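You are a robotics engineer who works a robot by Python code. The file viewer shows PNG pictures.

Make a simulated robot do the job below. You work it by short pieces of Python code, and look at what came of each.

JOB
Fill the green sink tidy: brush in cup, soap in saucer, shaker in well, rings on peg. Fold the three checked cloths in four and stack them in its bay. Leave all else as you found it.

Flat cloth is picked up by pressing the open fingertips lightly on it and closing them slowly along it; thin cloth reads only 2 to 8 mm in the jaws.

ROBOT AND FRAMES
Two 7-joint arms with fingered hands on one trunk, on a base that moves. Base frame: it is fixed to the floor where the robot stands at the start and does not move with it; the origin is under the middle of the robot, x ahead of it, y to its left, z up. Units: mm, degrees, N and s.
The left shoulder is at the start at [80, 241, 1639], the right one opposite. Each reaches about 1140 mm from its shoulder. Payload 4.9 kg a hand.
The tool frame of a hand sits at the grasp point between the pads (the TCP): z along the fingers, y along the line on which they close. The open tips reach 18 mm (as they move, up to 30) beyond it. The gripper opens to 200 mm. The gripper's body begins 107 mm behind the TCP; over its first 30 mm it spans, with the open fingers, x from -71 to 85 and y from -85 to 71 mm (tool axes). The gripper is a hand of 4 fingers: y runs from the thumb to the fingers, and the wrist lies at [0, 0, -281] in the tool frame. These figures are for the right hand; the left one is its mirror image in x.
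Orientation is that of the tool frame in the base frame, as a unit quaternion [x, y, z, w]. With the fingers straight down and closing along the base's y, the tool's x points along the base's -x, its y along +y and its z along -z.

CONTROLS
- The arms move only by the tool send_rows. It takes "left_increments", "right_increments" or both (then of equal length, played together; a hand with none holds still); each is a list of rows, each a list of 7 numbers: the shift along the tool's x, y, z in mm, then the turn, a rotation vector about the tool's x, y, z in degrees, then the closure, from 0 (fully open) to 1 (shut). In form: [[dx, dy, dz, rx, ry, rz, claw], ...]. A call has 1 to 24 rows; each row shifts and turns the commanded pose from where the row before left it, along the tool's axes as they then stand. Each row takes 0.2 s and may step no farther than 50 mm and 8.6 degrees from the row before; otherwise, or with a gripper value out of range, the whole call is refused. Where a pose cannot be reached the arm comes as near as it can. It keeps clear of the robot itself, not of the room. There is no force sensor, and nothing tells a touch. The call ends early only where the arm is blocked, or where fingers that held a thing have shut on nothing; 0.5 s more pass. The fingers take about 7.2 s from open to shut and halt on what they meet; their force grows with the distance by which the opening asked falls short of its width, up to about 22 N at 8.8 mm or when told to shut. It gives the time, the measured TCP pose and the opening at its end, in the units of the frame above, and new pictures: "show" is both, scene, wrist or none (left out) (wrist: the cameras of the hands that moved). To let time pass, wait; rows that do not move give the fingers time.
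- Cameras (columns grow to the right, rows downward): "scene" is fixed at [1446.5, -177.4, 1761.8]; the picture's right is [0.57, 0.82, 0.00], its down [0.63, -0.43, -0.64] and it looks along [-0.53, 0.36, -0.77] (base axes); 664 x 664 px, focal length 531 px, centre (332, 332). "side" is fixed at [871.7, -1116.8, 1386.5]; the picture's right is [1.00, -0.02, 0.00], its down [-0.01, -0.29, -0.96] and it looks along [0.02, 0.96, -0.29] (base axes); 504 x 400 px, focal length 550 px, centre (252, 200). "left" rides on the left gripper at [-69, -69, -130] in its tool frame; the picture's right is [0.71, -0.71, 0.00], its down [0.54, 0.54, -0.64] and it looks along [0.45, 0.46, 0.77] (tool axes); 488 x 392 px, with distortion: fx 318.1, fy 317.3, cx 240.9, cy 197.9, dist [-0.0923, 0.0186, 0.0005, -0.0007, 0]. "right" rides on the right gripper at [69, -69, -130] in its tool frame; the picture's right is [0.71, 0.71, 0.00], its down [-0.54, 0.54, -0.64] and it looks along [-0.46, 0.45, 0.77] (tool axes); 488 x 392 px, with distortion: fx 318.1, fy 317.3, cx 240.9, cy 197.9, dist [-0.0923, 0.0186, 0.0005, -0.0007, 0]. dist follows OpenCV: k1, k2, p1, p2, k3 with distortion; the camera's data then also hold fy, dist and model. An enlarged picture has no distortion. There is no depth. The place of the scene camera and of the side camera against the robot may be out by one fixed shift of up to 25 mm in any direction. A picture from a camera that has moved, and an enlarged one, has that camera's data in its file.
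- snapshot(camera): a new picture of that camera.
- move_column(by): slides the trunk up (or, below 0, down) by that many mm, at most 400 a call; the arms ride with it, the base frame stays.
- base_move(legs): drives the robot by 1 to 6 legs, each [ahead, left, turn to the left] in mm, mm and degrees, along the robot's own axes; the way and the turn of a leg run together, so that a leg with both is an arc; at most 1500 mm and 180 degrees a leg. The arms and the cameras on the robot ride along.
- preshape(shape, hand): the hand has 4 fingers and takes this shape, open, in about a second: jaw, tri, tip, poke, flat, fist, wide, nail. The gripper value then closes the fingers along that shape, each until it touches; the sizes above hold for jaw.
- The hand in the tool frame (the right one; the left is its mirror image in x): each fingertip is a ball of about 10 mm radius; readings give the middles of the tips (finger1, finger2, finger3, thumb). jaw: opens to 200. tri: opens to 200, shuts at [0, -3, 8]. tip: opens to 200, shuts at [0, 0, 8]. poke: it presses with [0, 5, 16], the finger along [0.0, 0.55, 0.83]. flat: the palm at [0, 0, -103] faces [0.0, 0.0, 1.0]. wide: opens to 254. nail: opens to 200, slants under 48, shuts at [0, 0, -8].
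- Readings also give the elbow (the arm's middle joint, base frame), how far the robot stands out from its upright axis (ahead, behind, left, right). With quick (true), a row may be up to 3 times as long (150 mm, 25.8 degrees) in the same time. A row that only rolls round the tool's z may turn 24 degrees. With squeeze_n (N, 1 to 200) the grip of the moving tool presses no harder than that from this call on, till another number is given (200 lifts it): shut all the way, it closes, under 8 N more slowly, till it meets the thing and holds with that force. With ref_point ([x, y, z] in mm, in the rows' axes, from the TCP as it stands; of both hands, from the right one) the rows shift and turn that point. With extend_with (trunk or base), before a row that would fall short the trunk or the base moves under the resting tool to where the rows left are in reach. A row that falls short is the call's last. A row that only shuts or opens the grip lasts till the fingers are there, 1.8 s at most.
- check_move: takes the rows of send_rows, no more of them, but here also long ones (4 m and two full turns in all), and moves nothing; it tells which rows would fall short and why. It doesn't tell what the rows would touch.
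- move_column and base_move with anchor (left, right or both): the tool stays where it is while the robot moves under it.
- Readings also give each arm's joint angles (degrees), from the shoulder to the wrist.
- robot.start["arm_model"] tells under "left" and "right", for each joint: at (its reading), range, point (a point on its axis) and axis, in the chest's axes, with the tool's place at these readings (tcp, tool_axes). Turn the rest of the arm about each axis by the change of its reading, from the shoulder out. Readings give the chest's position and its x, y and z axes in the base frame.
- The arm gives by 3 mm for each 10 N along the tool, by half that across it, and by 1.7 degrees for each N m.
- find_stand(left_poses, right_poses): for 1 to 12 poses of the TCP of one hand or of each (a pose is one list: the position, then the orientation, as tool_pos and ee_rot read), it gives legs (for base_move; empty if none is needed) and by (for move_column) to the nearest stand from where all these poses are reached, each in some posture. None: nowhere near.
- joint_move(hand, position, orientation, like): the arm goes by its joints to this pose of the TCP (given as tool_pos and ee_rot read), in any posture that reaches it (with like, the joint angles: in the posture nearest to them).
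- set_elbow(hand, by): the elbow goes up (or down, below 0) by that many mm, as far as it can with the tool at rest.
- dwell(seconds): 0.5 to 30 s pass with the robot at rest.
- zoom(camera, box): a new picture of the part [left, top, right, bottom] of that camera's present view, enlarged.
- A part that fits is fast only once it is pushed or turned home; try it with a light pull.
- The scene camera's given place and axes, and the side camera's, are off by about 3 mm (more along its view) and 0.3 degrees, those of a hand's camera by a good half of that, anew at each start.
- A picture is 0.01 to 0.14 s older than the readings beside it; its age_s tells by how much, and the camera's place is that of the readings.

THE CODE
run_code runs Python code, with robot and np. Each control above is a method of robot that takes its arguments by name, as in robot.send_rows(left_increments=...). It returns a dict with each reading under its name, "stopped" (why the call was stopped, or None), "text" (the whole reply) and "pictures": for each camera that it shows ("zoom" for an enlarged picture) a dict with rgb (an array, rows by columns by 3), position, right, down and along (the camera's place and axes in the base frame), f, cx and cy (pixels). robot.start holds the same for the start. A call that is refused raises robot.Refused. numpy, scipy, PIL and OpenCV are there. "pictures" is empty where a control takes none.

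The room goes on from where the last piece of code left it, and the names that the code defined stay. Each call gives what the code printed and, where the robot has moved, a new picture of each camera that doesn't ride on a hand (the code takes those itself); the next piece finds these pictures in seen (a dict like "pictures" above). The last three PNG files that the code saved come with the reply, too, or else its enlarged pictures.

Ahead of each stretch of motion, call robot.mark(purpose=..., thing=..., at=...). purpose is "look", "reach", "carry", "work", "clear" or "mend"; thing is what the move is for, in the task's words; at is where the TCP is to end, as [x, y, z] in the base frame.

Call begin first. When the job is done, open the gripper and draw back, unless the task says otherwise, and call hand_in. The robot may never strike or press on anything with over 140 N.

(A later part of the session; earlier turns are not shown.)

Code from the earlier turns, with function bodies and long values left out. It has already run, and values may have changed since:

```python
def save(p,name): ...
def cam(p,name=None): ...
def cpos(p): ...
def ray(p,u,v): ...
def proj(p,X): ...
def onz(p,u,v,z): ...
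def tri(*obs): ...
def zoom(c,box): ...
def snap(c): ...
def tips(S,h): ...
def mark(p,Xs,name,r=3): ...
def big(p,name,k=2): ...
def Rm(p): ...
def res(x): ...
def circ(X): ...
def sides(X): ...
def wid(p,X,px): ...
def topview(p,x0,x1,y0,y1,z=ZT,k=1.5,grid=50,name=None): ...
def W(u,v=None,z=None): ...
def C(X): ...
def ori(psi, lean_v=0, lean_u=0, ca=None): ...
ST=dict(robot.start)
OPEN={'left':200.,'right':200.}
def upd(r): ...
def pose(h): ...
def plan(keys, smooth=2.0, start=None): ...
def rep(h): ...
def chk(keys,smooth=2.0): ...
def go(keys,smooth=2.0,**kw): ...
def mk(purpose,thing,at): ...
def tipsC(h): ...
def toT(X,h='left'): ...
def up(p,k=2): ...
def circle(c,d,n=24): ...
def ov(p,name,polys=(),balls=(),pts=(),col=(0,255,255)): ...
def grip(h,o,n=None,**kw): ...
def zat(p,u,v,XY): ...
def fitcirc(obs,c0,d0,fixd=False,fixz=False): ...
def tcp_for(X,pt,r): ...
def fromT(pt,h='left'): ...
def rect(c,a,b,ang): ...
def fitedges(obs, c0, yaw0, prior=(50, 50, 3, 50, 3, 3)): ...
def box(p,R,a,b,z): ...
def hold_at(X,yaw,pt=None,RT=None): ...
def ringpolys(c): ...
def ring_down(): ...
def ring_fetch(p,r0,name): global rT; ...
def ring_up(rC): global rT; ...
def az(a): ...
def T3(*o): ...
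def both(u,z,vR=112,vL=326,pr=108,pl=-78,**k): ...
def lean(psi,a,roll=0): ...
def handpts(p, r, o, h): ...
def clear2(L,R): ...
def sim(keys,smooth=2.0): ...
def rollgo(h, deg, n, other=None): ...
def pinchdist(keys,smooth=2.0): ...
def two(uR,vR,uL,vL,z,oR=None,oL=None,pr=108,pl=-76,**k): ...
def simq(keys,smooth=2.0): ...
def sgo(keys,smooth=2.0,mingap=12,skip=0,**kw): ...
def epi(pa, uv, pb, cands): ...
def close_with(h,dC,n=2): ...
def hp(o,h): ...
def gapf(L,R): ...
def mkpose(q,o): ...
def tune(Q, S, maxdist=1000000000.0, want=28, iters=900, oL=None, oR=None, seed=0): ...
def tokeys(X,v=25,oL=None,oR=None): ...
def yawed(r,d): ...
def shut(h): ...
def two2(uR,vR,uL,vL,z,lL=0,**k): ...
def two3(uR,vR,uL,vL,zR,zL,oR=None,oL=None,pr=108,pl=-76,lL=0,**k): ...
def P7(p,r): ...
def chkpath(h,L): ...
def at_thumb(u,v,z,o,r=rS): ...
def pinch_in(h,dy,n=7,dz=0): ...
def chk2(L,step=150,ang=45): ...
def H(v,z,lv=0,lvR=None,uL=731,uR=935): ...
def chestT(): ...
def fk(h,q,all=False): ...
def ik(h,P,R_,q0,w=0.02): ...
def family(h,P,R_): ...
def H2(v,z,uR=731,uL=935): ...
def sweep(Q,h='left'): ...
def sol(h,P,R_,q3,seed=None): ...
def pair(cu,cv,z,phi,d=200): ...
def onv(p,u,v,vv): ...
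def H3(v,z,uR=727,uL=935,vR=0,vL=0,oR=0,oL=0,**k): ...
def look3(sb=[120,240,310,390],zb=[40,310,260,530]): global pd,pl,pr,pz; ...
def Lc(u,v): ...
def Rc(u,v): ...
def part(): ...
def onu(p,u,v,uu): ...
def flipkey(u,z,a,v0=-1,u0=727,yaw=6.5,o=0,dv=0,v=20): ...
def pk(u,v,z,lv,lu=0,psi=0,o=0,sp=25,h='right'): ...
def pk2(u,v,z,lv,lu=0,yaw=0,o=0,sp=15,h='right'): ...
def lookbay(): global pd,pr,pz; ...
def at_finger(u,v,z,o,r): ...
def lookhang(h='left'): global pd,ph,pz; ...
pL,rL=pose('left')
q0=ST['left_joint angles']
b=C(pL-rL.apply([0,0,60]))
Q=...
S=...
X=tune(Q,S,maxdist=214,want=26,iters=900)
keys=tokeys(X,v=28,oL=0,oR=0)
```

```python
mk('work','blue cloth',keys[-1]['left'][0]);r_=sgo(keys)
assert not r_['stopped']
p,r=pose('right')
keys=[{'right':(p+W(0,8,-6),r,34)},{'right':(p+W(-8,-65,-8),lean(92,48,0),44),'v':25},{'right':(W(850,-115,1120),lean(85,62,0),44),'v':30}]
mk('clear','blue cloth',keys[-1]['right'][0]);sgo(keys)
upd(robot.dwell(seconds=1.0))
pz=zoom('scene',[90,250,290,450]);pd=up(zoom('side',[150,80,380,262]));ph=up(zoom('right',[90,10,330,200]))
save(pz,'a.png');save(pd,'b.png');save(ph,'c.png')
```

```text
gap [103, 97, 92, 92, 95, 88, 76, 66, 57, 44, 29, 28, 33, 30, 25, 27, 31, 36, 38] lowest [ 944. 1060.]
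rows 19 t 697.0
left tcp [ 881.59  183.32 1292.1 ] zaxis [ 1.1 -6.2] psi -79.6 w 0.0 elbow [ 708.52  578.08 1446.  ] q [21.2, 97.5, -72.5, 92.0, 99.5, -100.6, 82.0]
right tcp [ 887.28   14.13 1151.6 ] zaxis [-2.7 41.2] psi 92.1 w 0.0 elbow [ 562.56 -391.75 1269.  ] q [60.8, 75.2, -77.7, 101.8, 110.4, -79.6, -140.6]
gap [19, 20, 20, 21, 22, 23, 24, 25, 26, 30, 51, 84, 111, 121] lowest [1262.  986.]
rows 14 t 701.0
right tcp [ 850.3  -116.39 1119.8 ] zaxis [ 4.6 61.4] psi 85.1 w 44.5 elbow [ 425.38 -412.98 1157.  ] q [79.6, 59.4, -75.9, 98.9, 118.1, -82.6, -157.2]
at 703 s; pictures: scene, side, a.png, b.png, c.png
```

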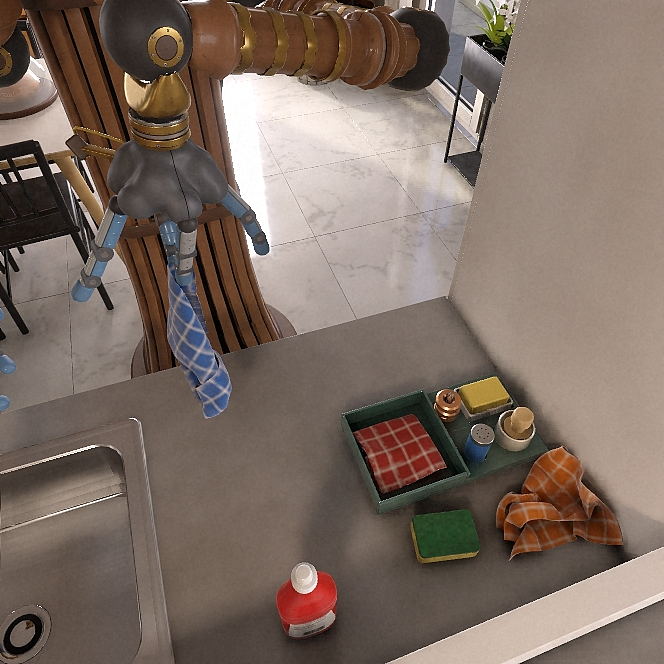

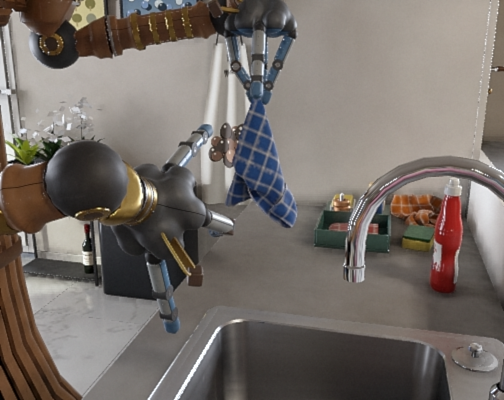

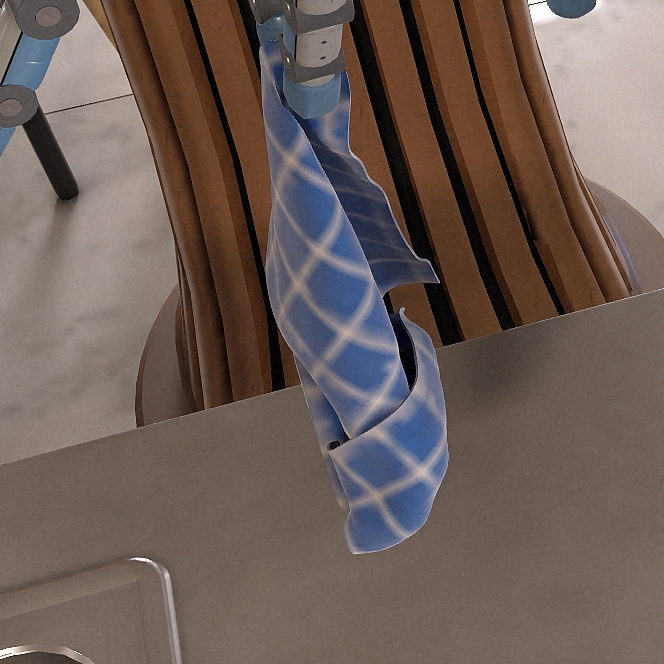

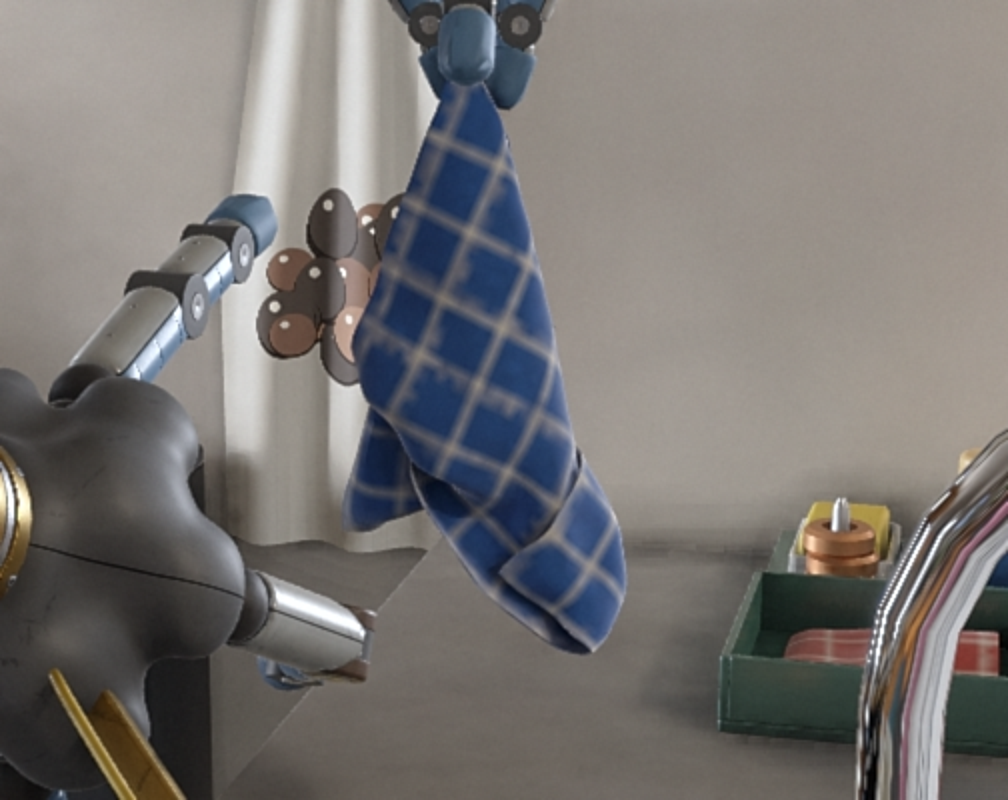

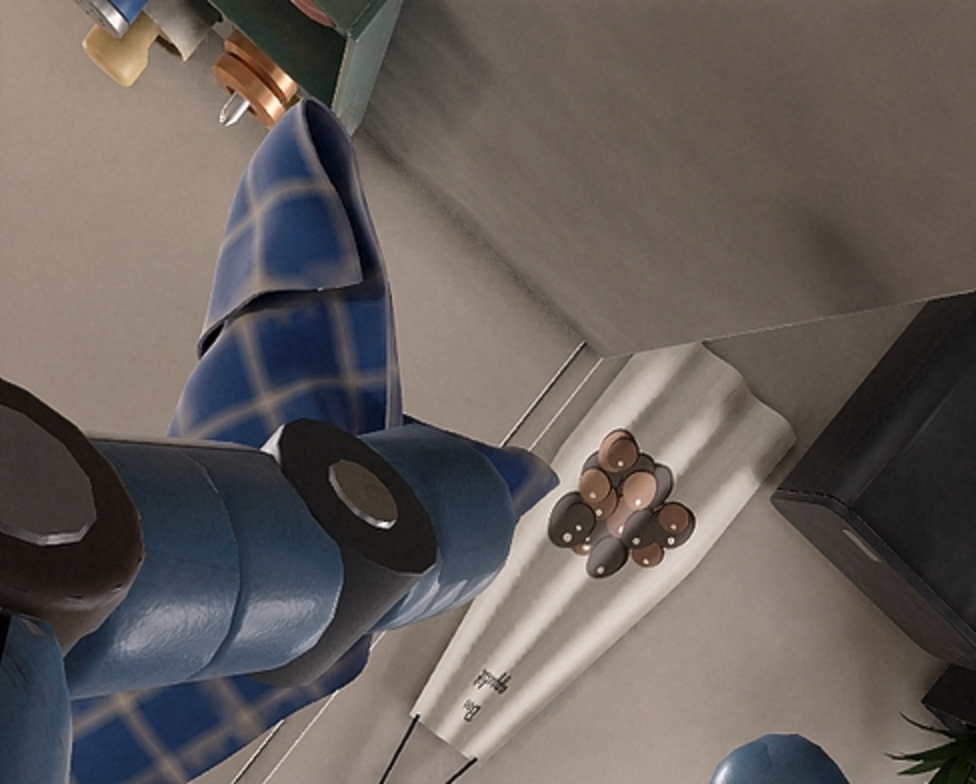

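```python
pz2=zoom('scene',[160,280,260,380]);save(pz2,'a.png');pl=up(snap('left'));save(pl,'b.png')
print('bottom');T3((pz,355,553),(pd,595,652),(ph,305,97))
print('cuff corner');T3((pz,330,452),(pd,500,573),(ph,360,285))
print('free corner?')
for uv in[(350,528),(425,510),(385,522)]: T3((pz,438,282),(pd,*uv))
T3((pz,438,282),(ph,557,480));T3((pd,348,526),(ph,557,480))
ov(pd,'c.png',polys=[np.array([ray(pz,*uv)[0]+ray(pz,*uv)[1]*t for t in np.linspace(700,1100,20)]) for uv in[(438,282),(403,310),(385,290)]])
```

```text
bottom
[ 947.38  143.26 1036.86] [1.3, 2.9, 3.5]
cuff corner
[ 904.91  144.54 1067.45] [1.9, 4.5, 2.7]
free corner?
[ 812.3   215.48 1061.29] [1.8, 1.8]
[ 841.86  215.02 1079.87] [8.4, 8.4]
[ 825.85  215.33 1069.04] [3.4, 3.4]
[ 810.12  215.28 1061.11] [3.3, 3.3]
[ 807.45  220.56 1062.21] [1.1, 1.1]
at 706 s; pictures: a.png, b.png, c.png
```

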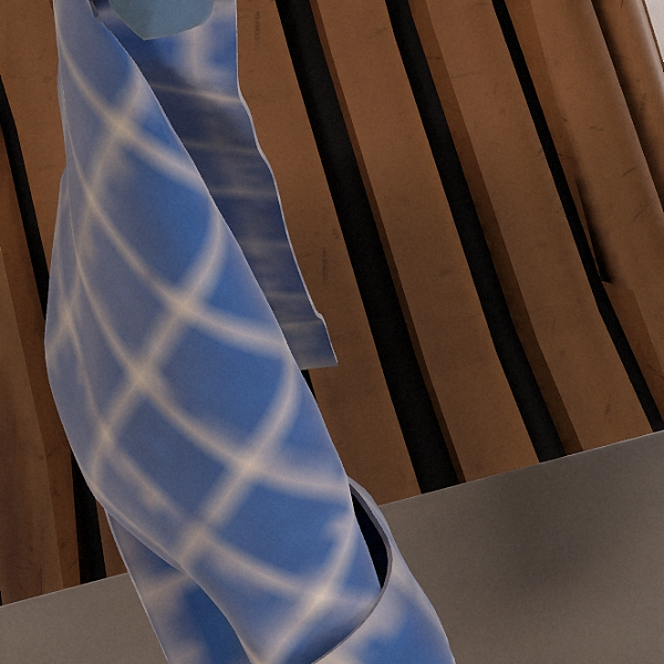

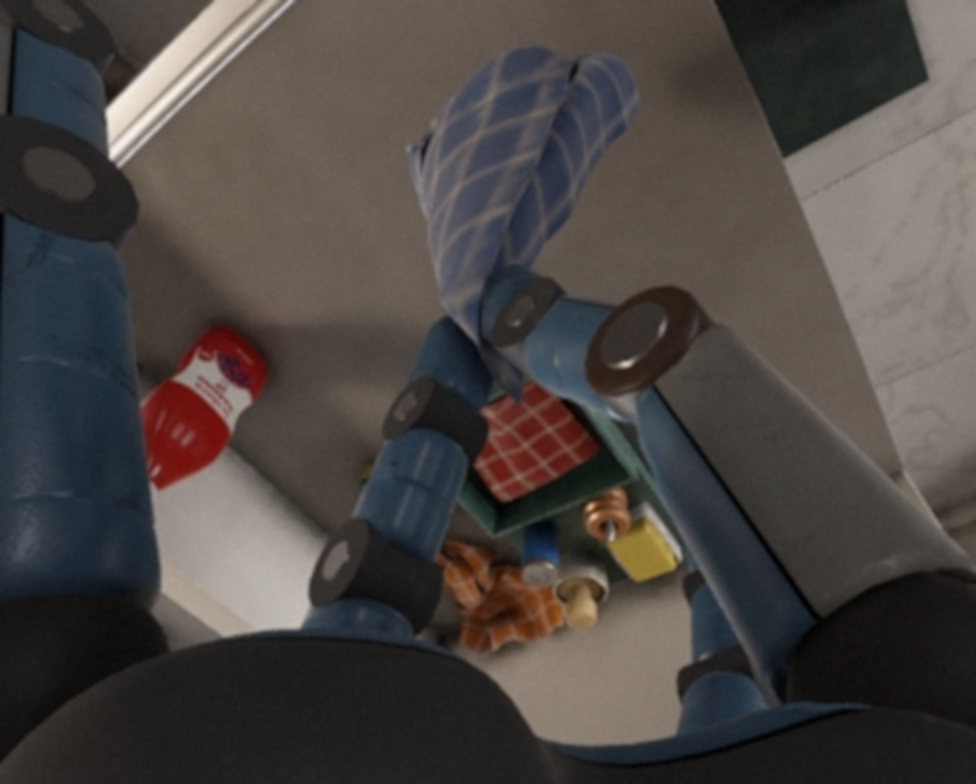

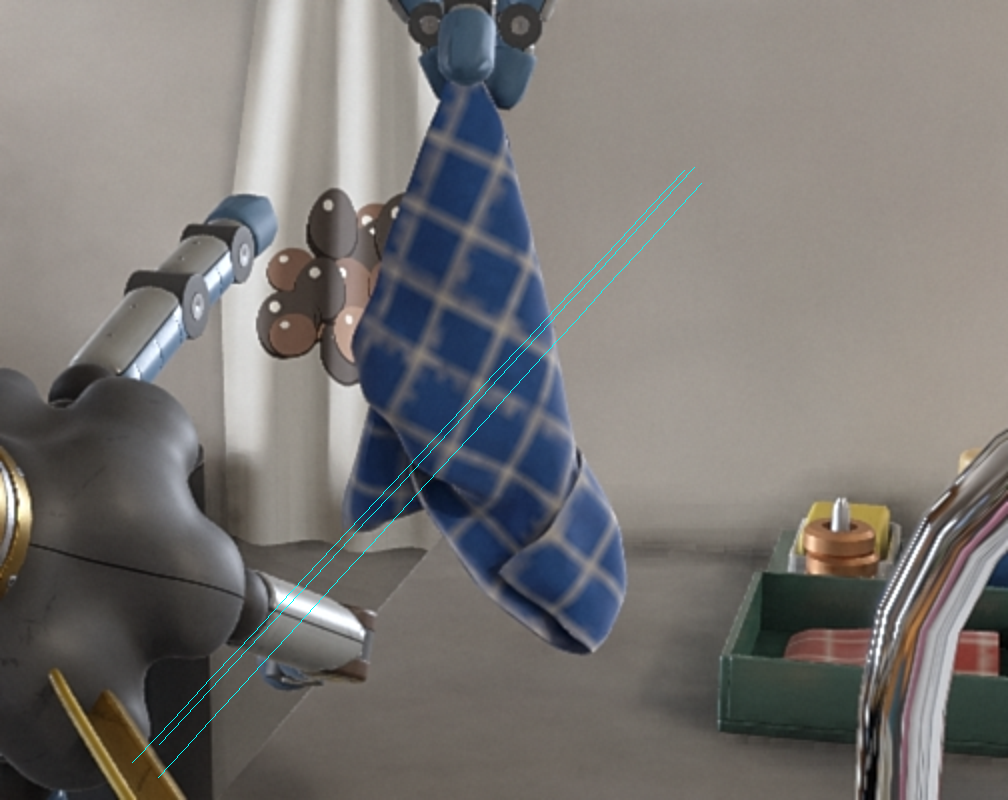

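```python
p,r=pose('left')
mk('work','blue cloth',p)
def rowsC(h,ds):
    p,r=pose(h);return [[*map(float,r.inv().apply(W(*d))),0,0,0,1-OPEN[h]/200] for d in ds]
r_=upd(robot.send_rows(left_increments=rowsC('left',[(0,0,100),(0,0,-140),(0,0,140),(0,0,-140),(0,0,140),(0,0,-140),(0,0,40)]),quick=True))
print(r_['stopped']);rep('left')
upd(robot.dwell(seconds=1.0))
pz=zoom('scene',[90,250,290,450]);pd=up(zoom('side',[150,80,380,262]));ph=up(zoom('right',[90,10,330,200]))
save(pz,'a.png');save(pd,'b.png');save(ph,'c.png')
```

```text
None
left tcp [ 880.89  183.23 1292.3 ] zaxis [ 1.1 -6.2] psi -79.6 w 0.0 elbow [ 708.27  579.04 1446.  ] q [21.3, 97.7, -72.6, 92.2, 99.6, -100.4, 82.0]
at 710 s; pictures: scene, side, a.png, b.png, c.png
```

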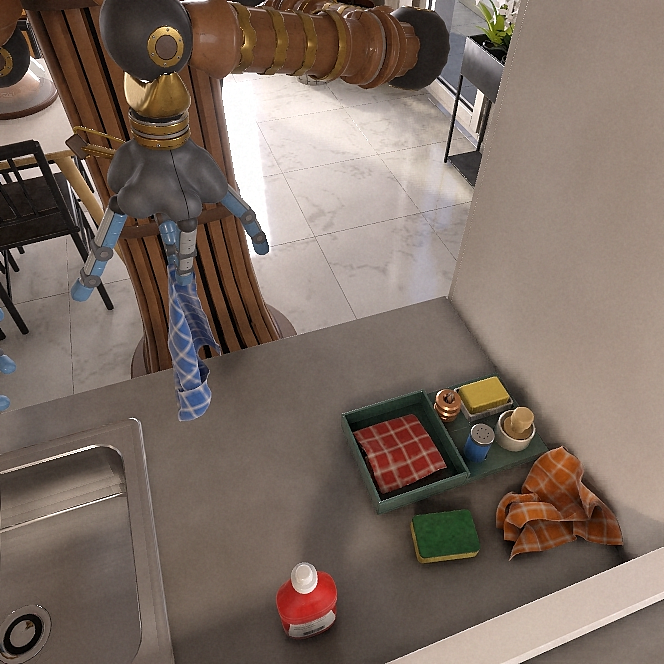

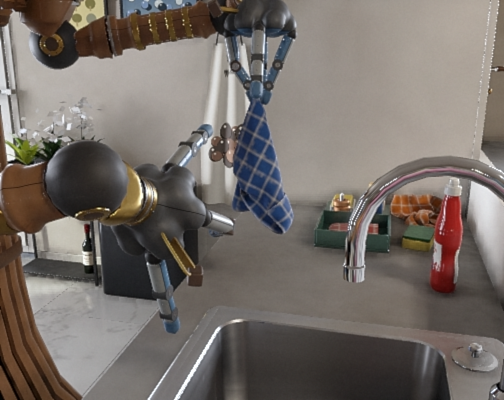

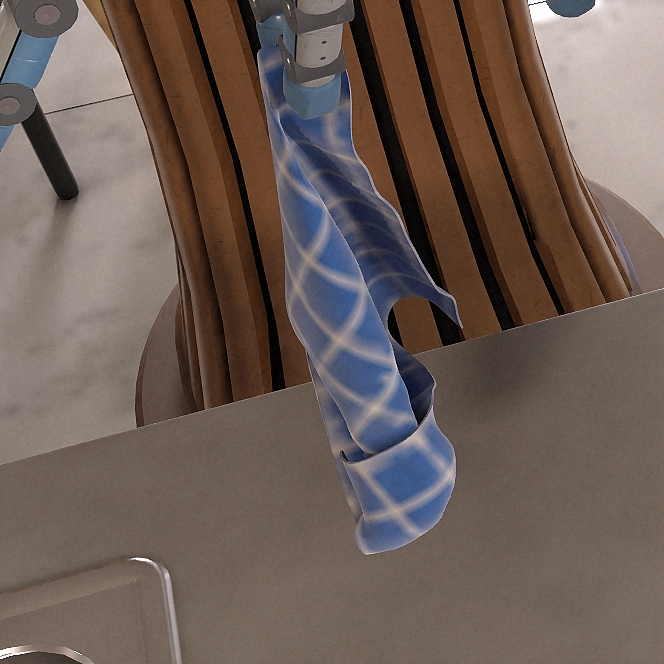

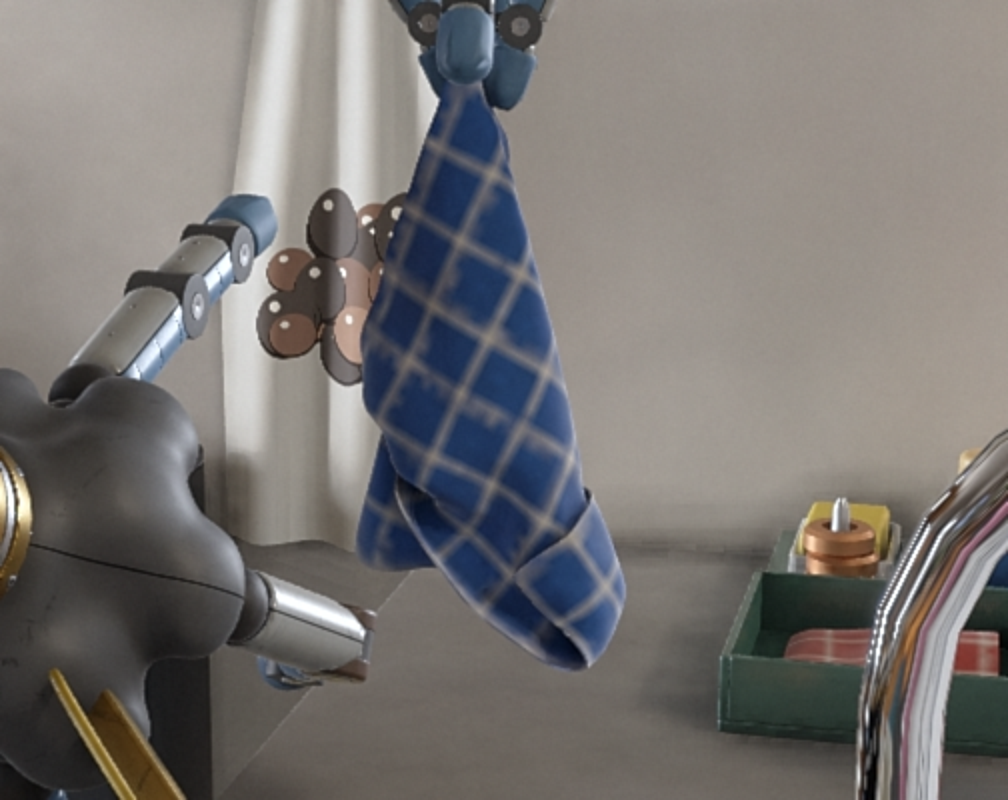

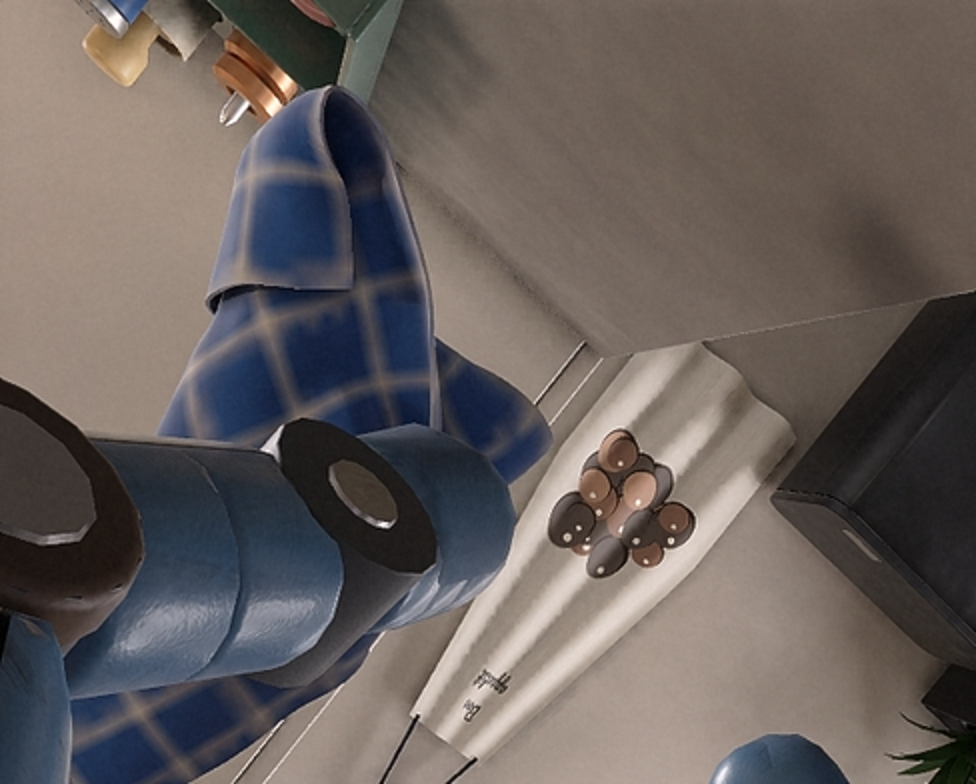

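```python
p,r=pose('left')
chkpath('left',[(p+W(0,0,240),r),(p+W(0,0,-40),r)])
mk('work','blue cloth',p)
r_=upd(robot.send_rows(left_increments=rowsC('left',[(0,0,100),(0,0,140),(0,0,-140),(0,0,-140),(0,0,140),(0,0,140),(0,0,-140),(0,0,-140),(0,0,140),(0,0,0),(0,0,-50),(0,0,-50)]),quick=True))
print(r_['stopped']);rep('left')
upd(robot.dwell(seconds=1.5))
pz=zoom('scene',[90,250,290,450]);pd=up(zoom('side',[150,80,380,262]));ph=up(zoom('right',[90,10,330,200]))
save(pz,'a.png');save(pd,'b.png');save(ph,'c.png')
```

```text
4 every row is in reach
None
left tcp [ 881.74  183.15 1292.1 ] zaxis [ 0.9 -5.9] psi -79.7 w 0.0 elbow [ 701.44  581.35 1474.  ] q [22.1, 101.6, -76.7, 91.8, 103.3, -96.5, 80.9]
at 719 s; pictures: scene, side, a.png, b.png, c.png
```

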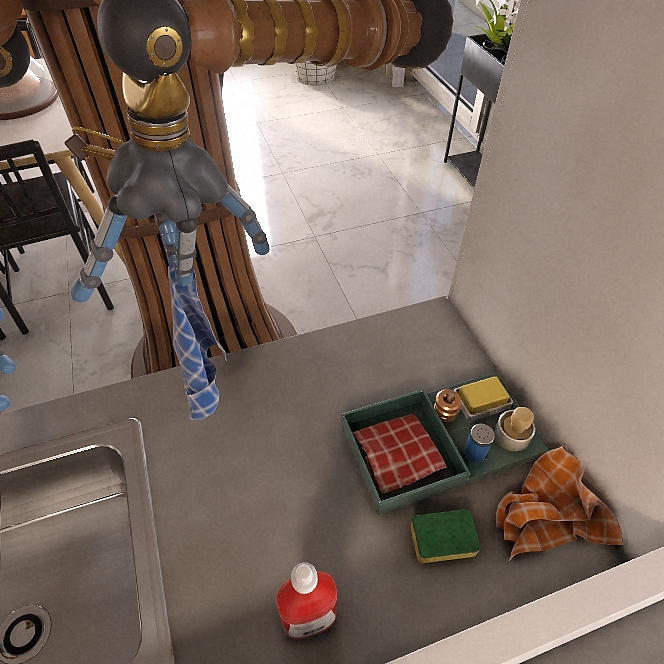

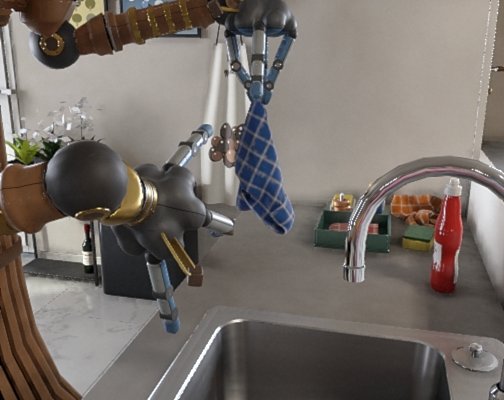

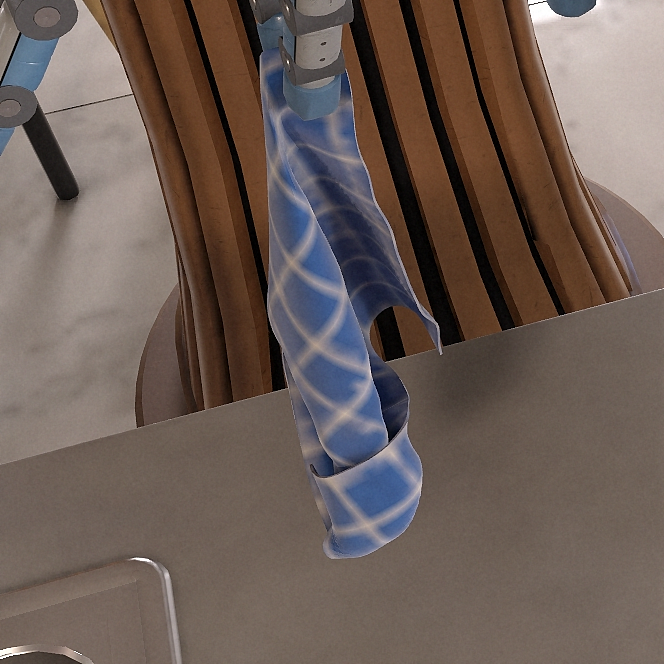

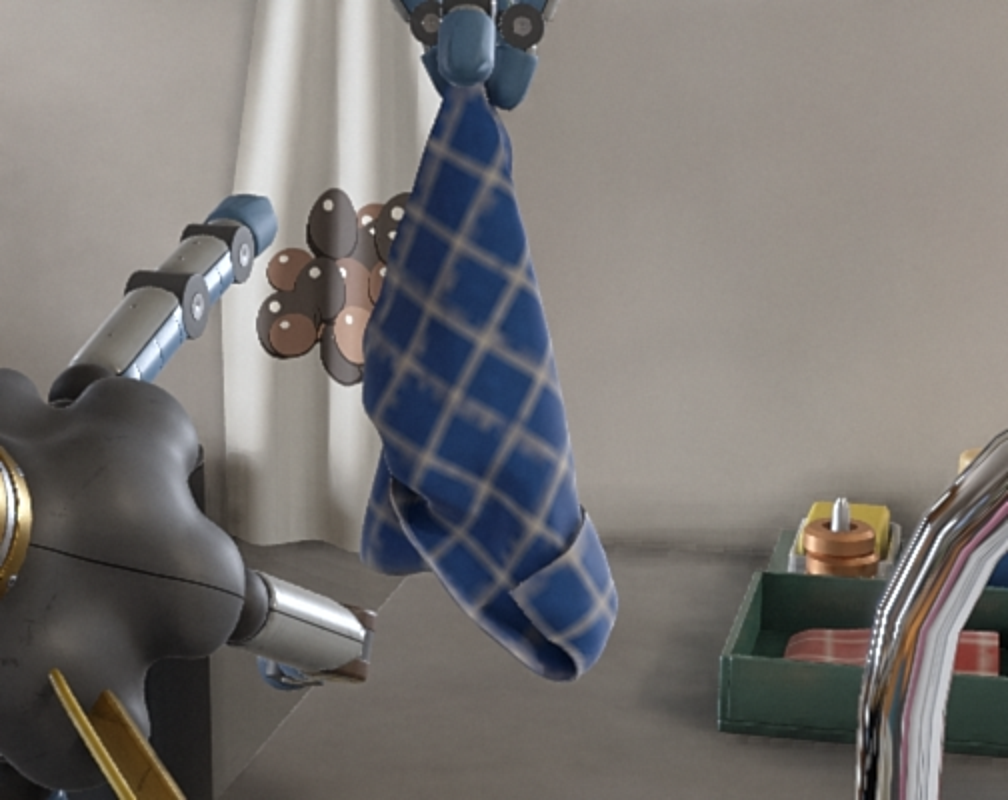

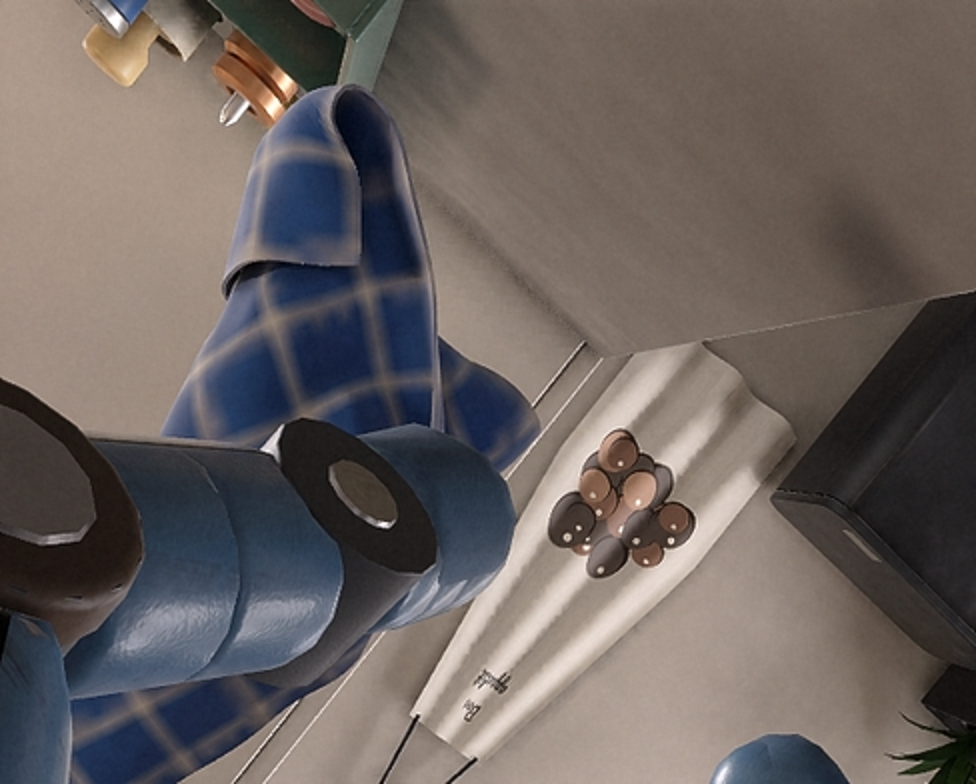

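```python
p,r=pose('left')
keys=[{'left':(W(882,168,1302),yawed(r,-60),0),'w':6},{'left':(W(882,155,1310),ori(-195),0),'w':5}]
chk(keys)
mk('work','blue cloth',keys[-1]['left'][0]);sgo(keys,smooth=3.0)
upd(robot.dwell(seconds=1.0))
pz=zoom('scene',[90,270,270,450]);pd=up(zoom('side',[170,90,370,248]));ph=up(zoom('right',[90,10,330,200]))
save(pz,'a.png');save(pd,'b.png');save(ph,'c.png')
```

```text
rows 24
every row is in reach
left fingertips at the last pose, as now bent (base frame): [[785.0, -16.0, 1305.0], [887.0, -86.0, 1297.0], [991.0, -136.0, 1304.0], [896.0, -70.0, 1300.0]]
gap [120, 117, 113, 110, 109, 110, 114, 119, 125, 133, 141, 150, 158, 167, 172, 168, 164, 161, 158, 156, 155, 154, 153, 153, 153] lowest [1264.  987.]
rows 25 t 727.6
left tcp [ 881.98  155.99 1309.7 ] zaxis [-0.2 -0.3] psi 165.1 w 0.0 elbow [ 711.03  530.09 1494.  ] q [15.3, 104.3, -78.4, 85.2, 103.9, -101.9, -33.9]
at 729 s; pictures: scene, side, a.png, b.png, c.png
```

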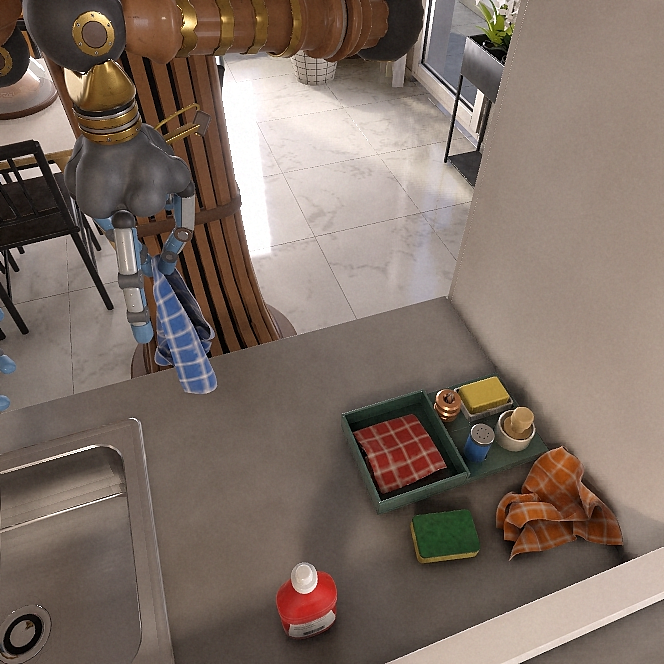

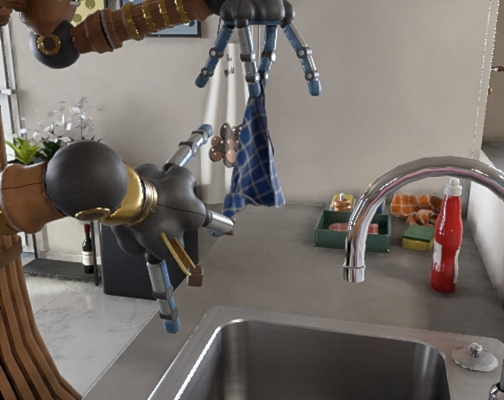

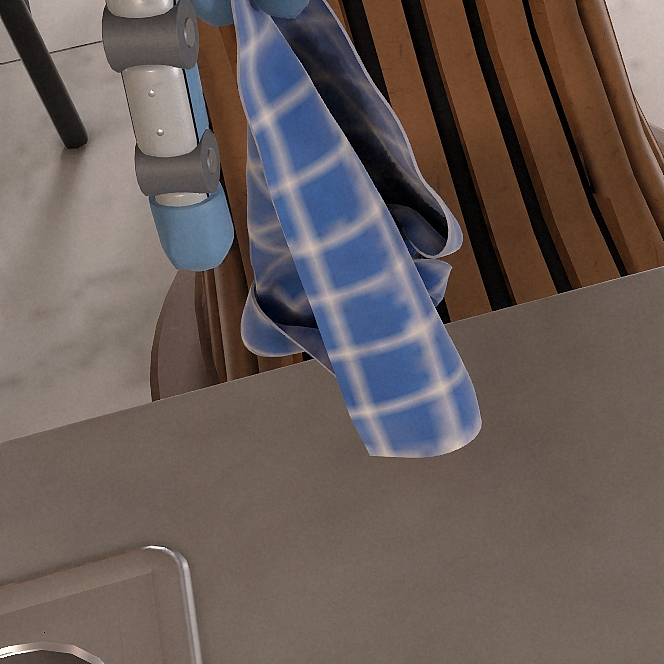

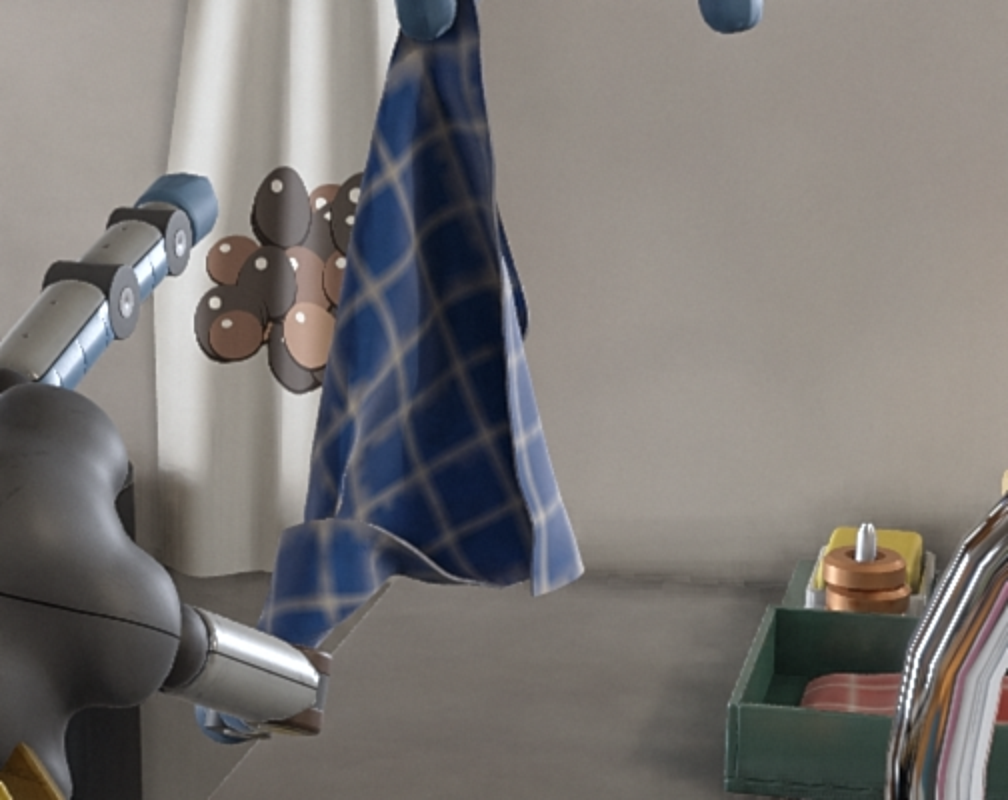

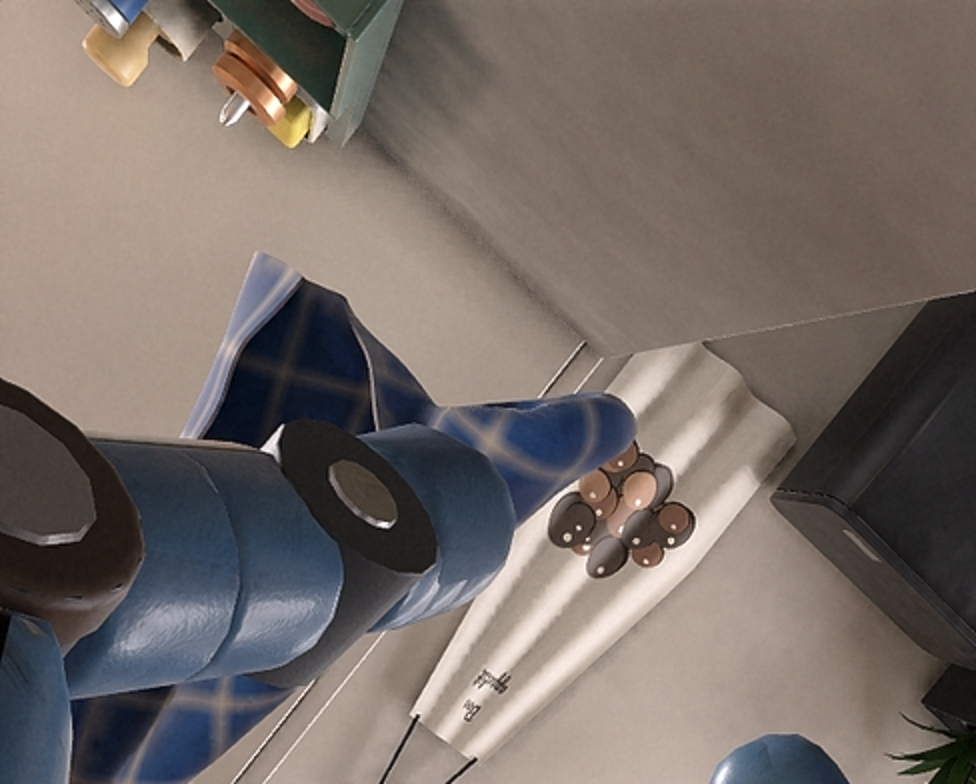

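```python
K=T3((pz,370,456),(pd,533,597),(ph,302,278))
Ls=[(533,597),(532,530),(515,460),(508,380),(503,300),(497,215)]
print('top edge')
for uv in[(352,420),(337,380),(322,335),(305,290),(285,220)]: epi(pz,uv,pd,Ls)
Lb=[(533,597),(560,588),(583,572)]
print('bottom edge')
for uv in[(400,457),(435,457),(465,447),(480,425)]: epi(pz,uv,pd,Lb)
Lb=[(302,278),(280,262),(257,252)]
for uv in[(400,457),(435,457),(465,447),(480,425)]: epi(pz,uv,ph,Lb)
T3((pd,480,585),(ph,345,297))
```

```text
[ 923.88  144.83 1075.45] [3.0, 0.3, 2.7]
top edge
0.0 [ 923.39  142.48 1097.51] [532.21 543.86]
0.1 [ 918.85  141.89 1119.98] [521.45 486.55]
0.2 [ 914.62  142.02 1145.02] [511.62 421.38]
0.2 [ 912.26  141.65 1171.39] [506.28 352.41]
0.0 [ 908.87  143.3  1209.34] [499.48 250.17]
bottom edge
0.0 [ 934.25  156.76 1078.31] [566.34 583.59]
0.6 [ 938.67  170.64 1078.84] [583. 572.]
0.1 [ 935.95  183.4  1075.23] [583. 572.]
0.0 [ 917.72  191.45 1062.22] [541.38 594.21]
0.0 [ 934.07  156.73 1078.  ] [265.72 255.79]
0.4 [ 937.74  170.6  1077.18] [257.79 252.34]
0.0 [ 936.27  183.4  1075.49] [264.14 255.1 ]
0.0 [ 925.04  191.59 1072.28] [297.45 274.69]
[ 905.98  142.83 1076.14] [4.3, 4.3]
at 729 s; pictures: none, as the robot has not moved
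```

```python
r=lean(68,84,12);g=W(931,157,1095);P=g-r.apply([0,0,10])
keys=[{'right':(P-r.apply([0,0,70]),r,34)},{'right':(P,r,34),'v':22}]
chk(keys)
mk('reach','blue cloth corner',P);sgo(keys)
ph=up(zoom('right',[100,40,400,280]));pz=zoom('scene',[130,320,250,440]);save(ph,'a.png');save(pz,'b.png')
```

```text
rows 10
every row is in reach
right fingertips at the last pose, as now bent (base frame): [[892.0, -100.0, 956.0], [914.0, -71.0, 1102.0], [959.0, -114.0, 1240.0], [963.0, -110.0, 1089.0]]
gap [147, 130, 111, 98, 88, 75, 63, 55, 53, 54] lowest [1292.  944.]
rows 10 t 734.3
right tcp [ 927.23  148.24 1096.6 ] zaxis [21.8 67.4] psi 66.8 w 33.9 elbow [ 459.7 -289.9 1036. ] q [67.8, 40.1, -83.8, 107.2, 103.0, -43.5, -135.3]
at 735 s; pictures: scene, side, a.png, b.png
```

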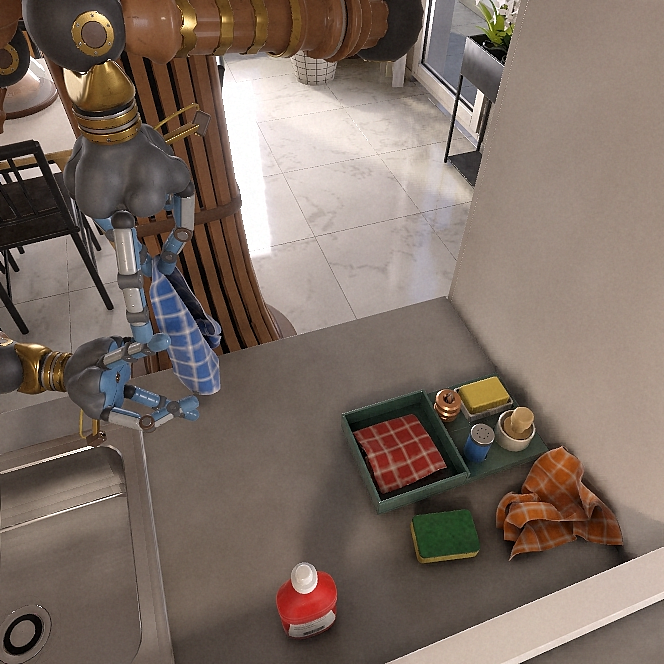

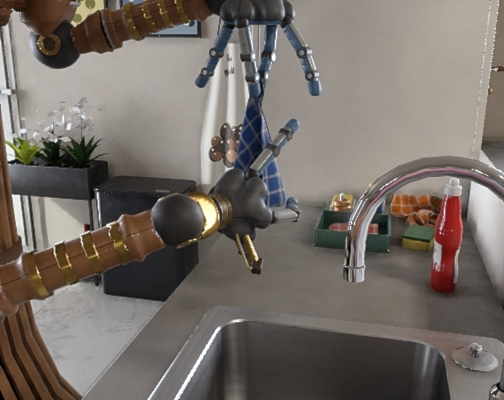

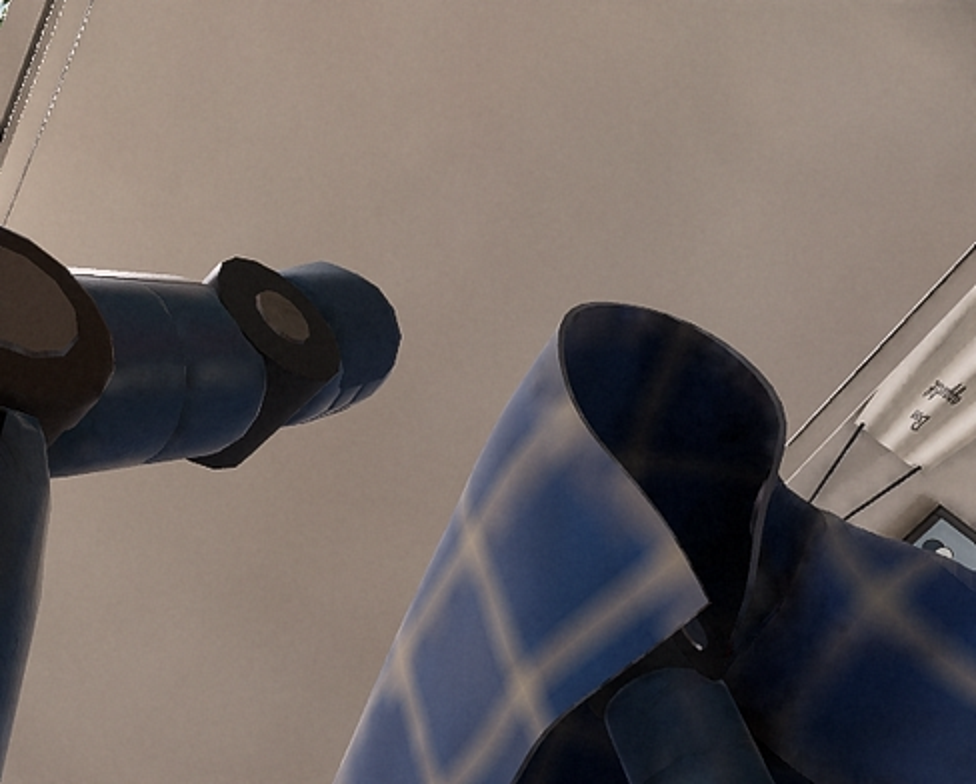

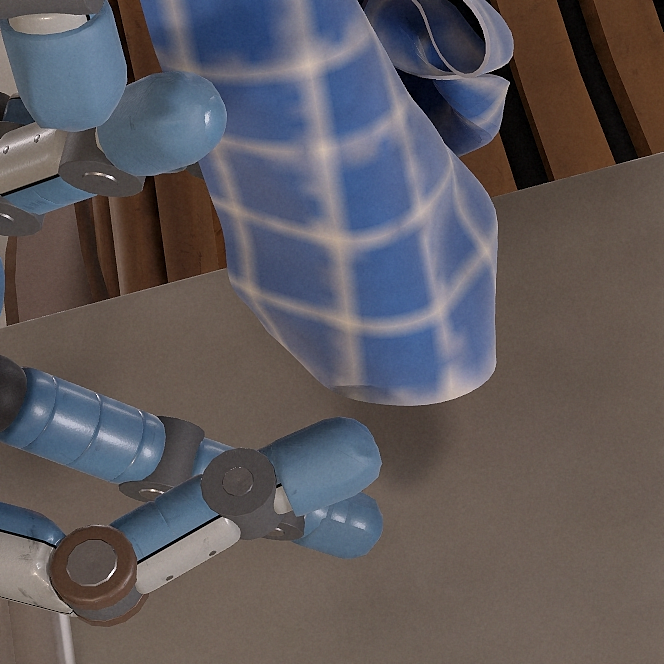

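```python
p,r=pose('right')
Ls=[(205,170),(215,215),(232,283),(270,335),(330,387),(400,405),(460,398),(495,365)]
for uv in[(708,602),(650,505),(590,430),(558,350),(600,302),(650,655),(570,715),(520,770)]:
    X=epi(ph,uv,pz,Ls);print('   tool',np.round(r.inv().apply(W(X)-p)))
pd=up(zoom('side',[230,150,320,222]));save(pd,'a.png');ph2=up(snap('right'));save(ph2,'b.png');save(up(snap('left')),'c.png')
```

```text
0.2 [ 887.63  127.59 1080.55] [246.41 302.72]
   tool [ 25.  24. -32.]
0.1 [ 901.75  134.02 1076.46] [280.34 343.97]
   tool [ 26.  13. -20.]
0.2 [ 914.37  141.35 1075.59] [313.45 372.66]
   tool [24.  5. -9.]
0.1 [ 925.38  154.44 1072.54] [368.62 396.93]
   tool [24. -1.  8.]
0.0 [ 924.74  161.81 1064.07] [400. 405.]
   tool [32.  1. 15.]
0.0 [ 888.78  126.15 1091.73] [233.31 284.79]
   tool [ 14.  25. -34.]
0.1 [ 890.65  127.42 1108.84] [224.38 252.52]
   tool [ -3.  27. -34.]
0.0 [ 890.17  128.42 1123.23] [216.17 219.69]
   tool [-17.  31. -35.]
at 736 s; pictures: a.png, b.png, c.png
```

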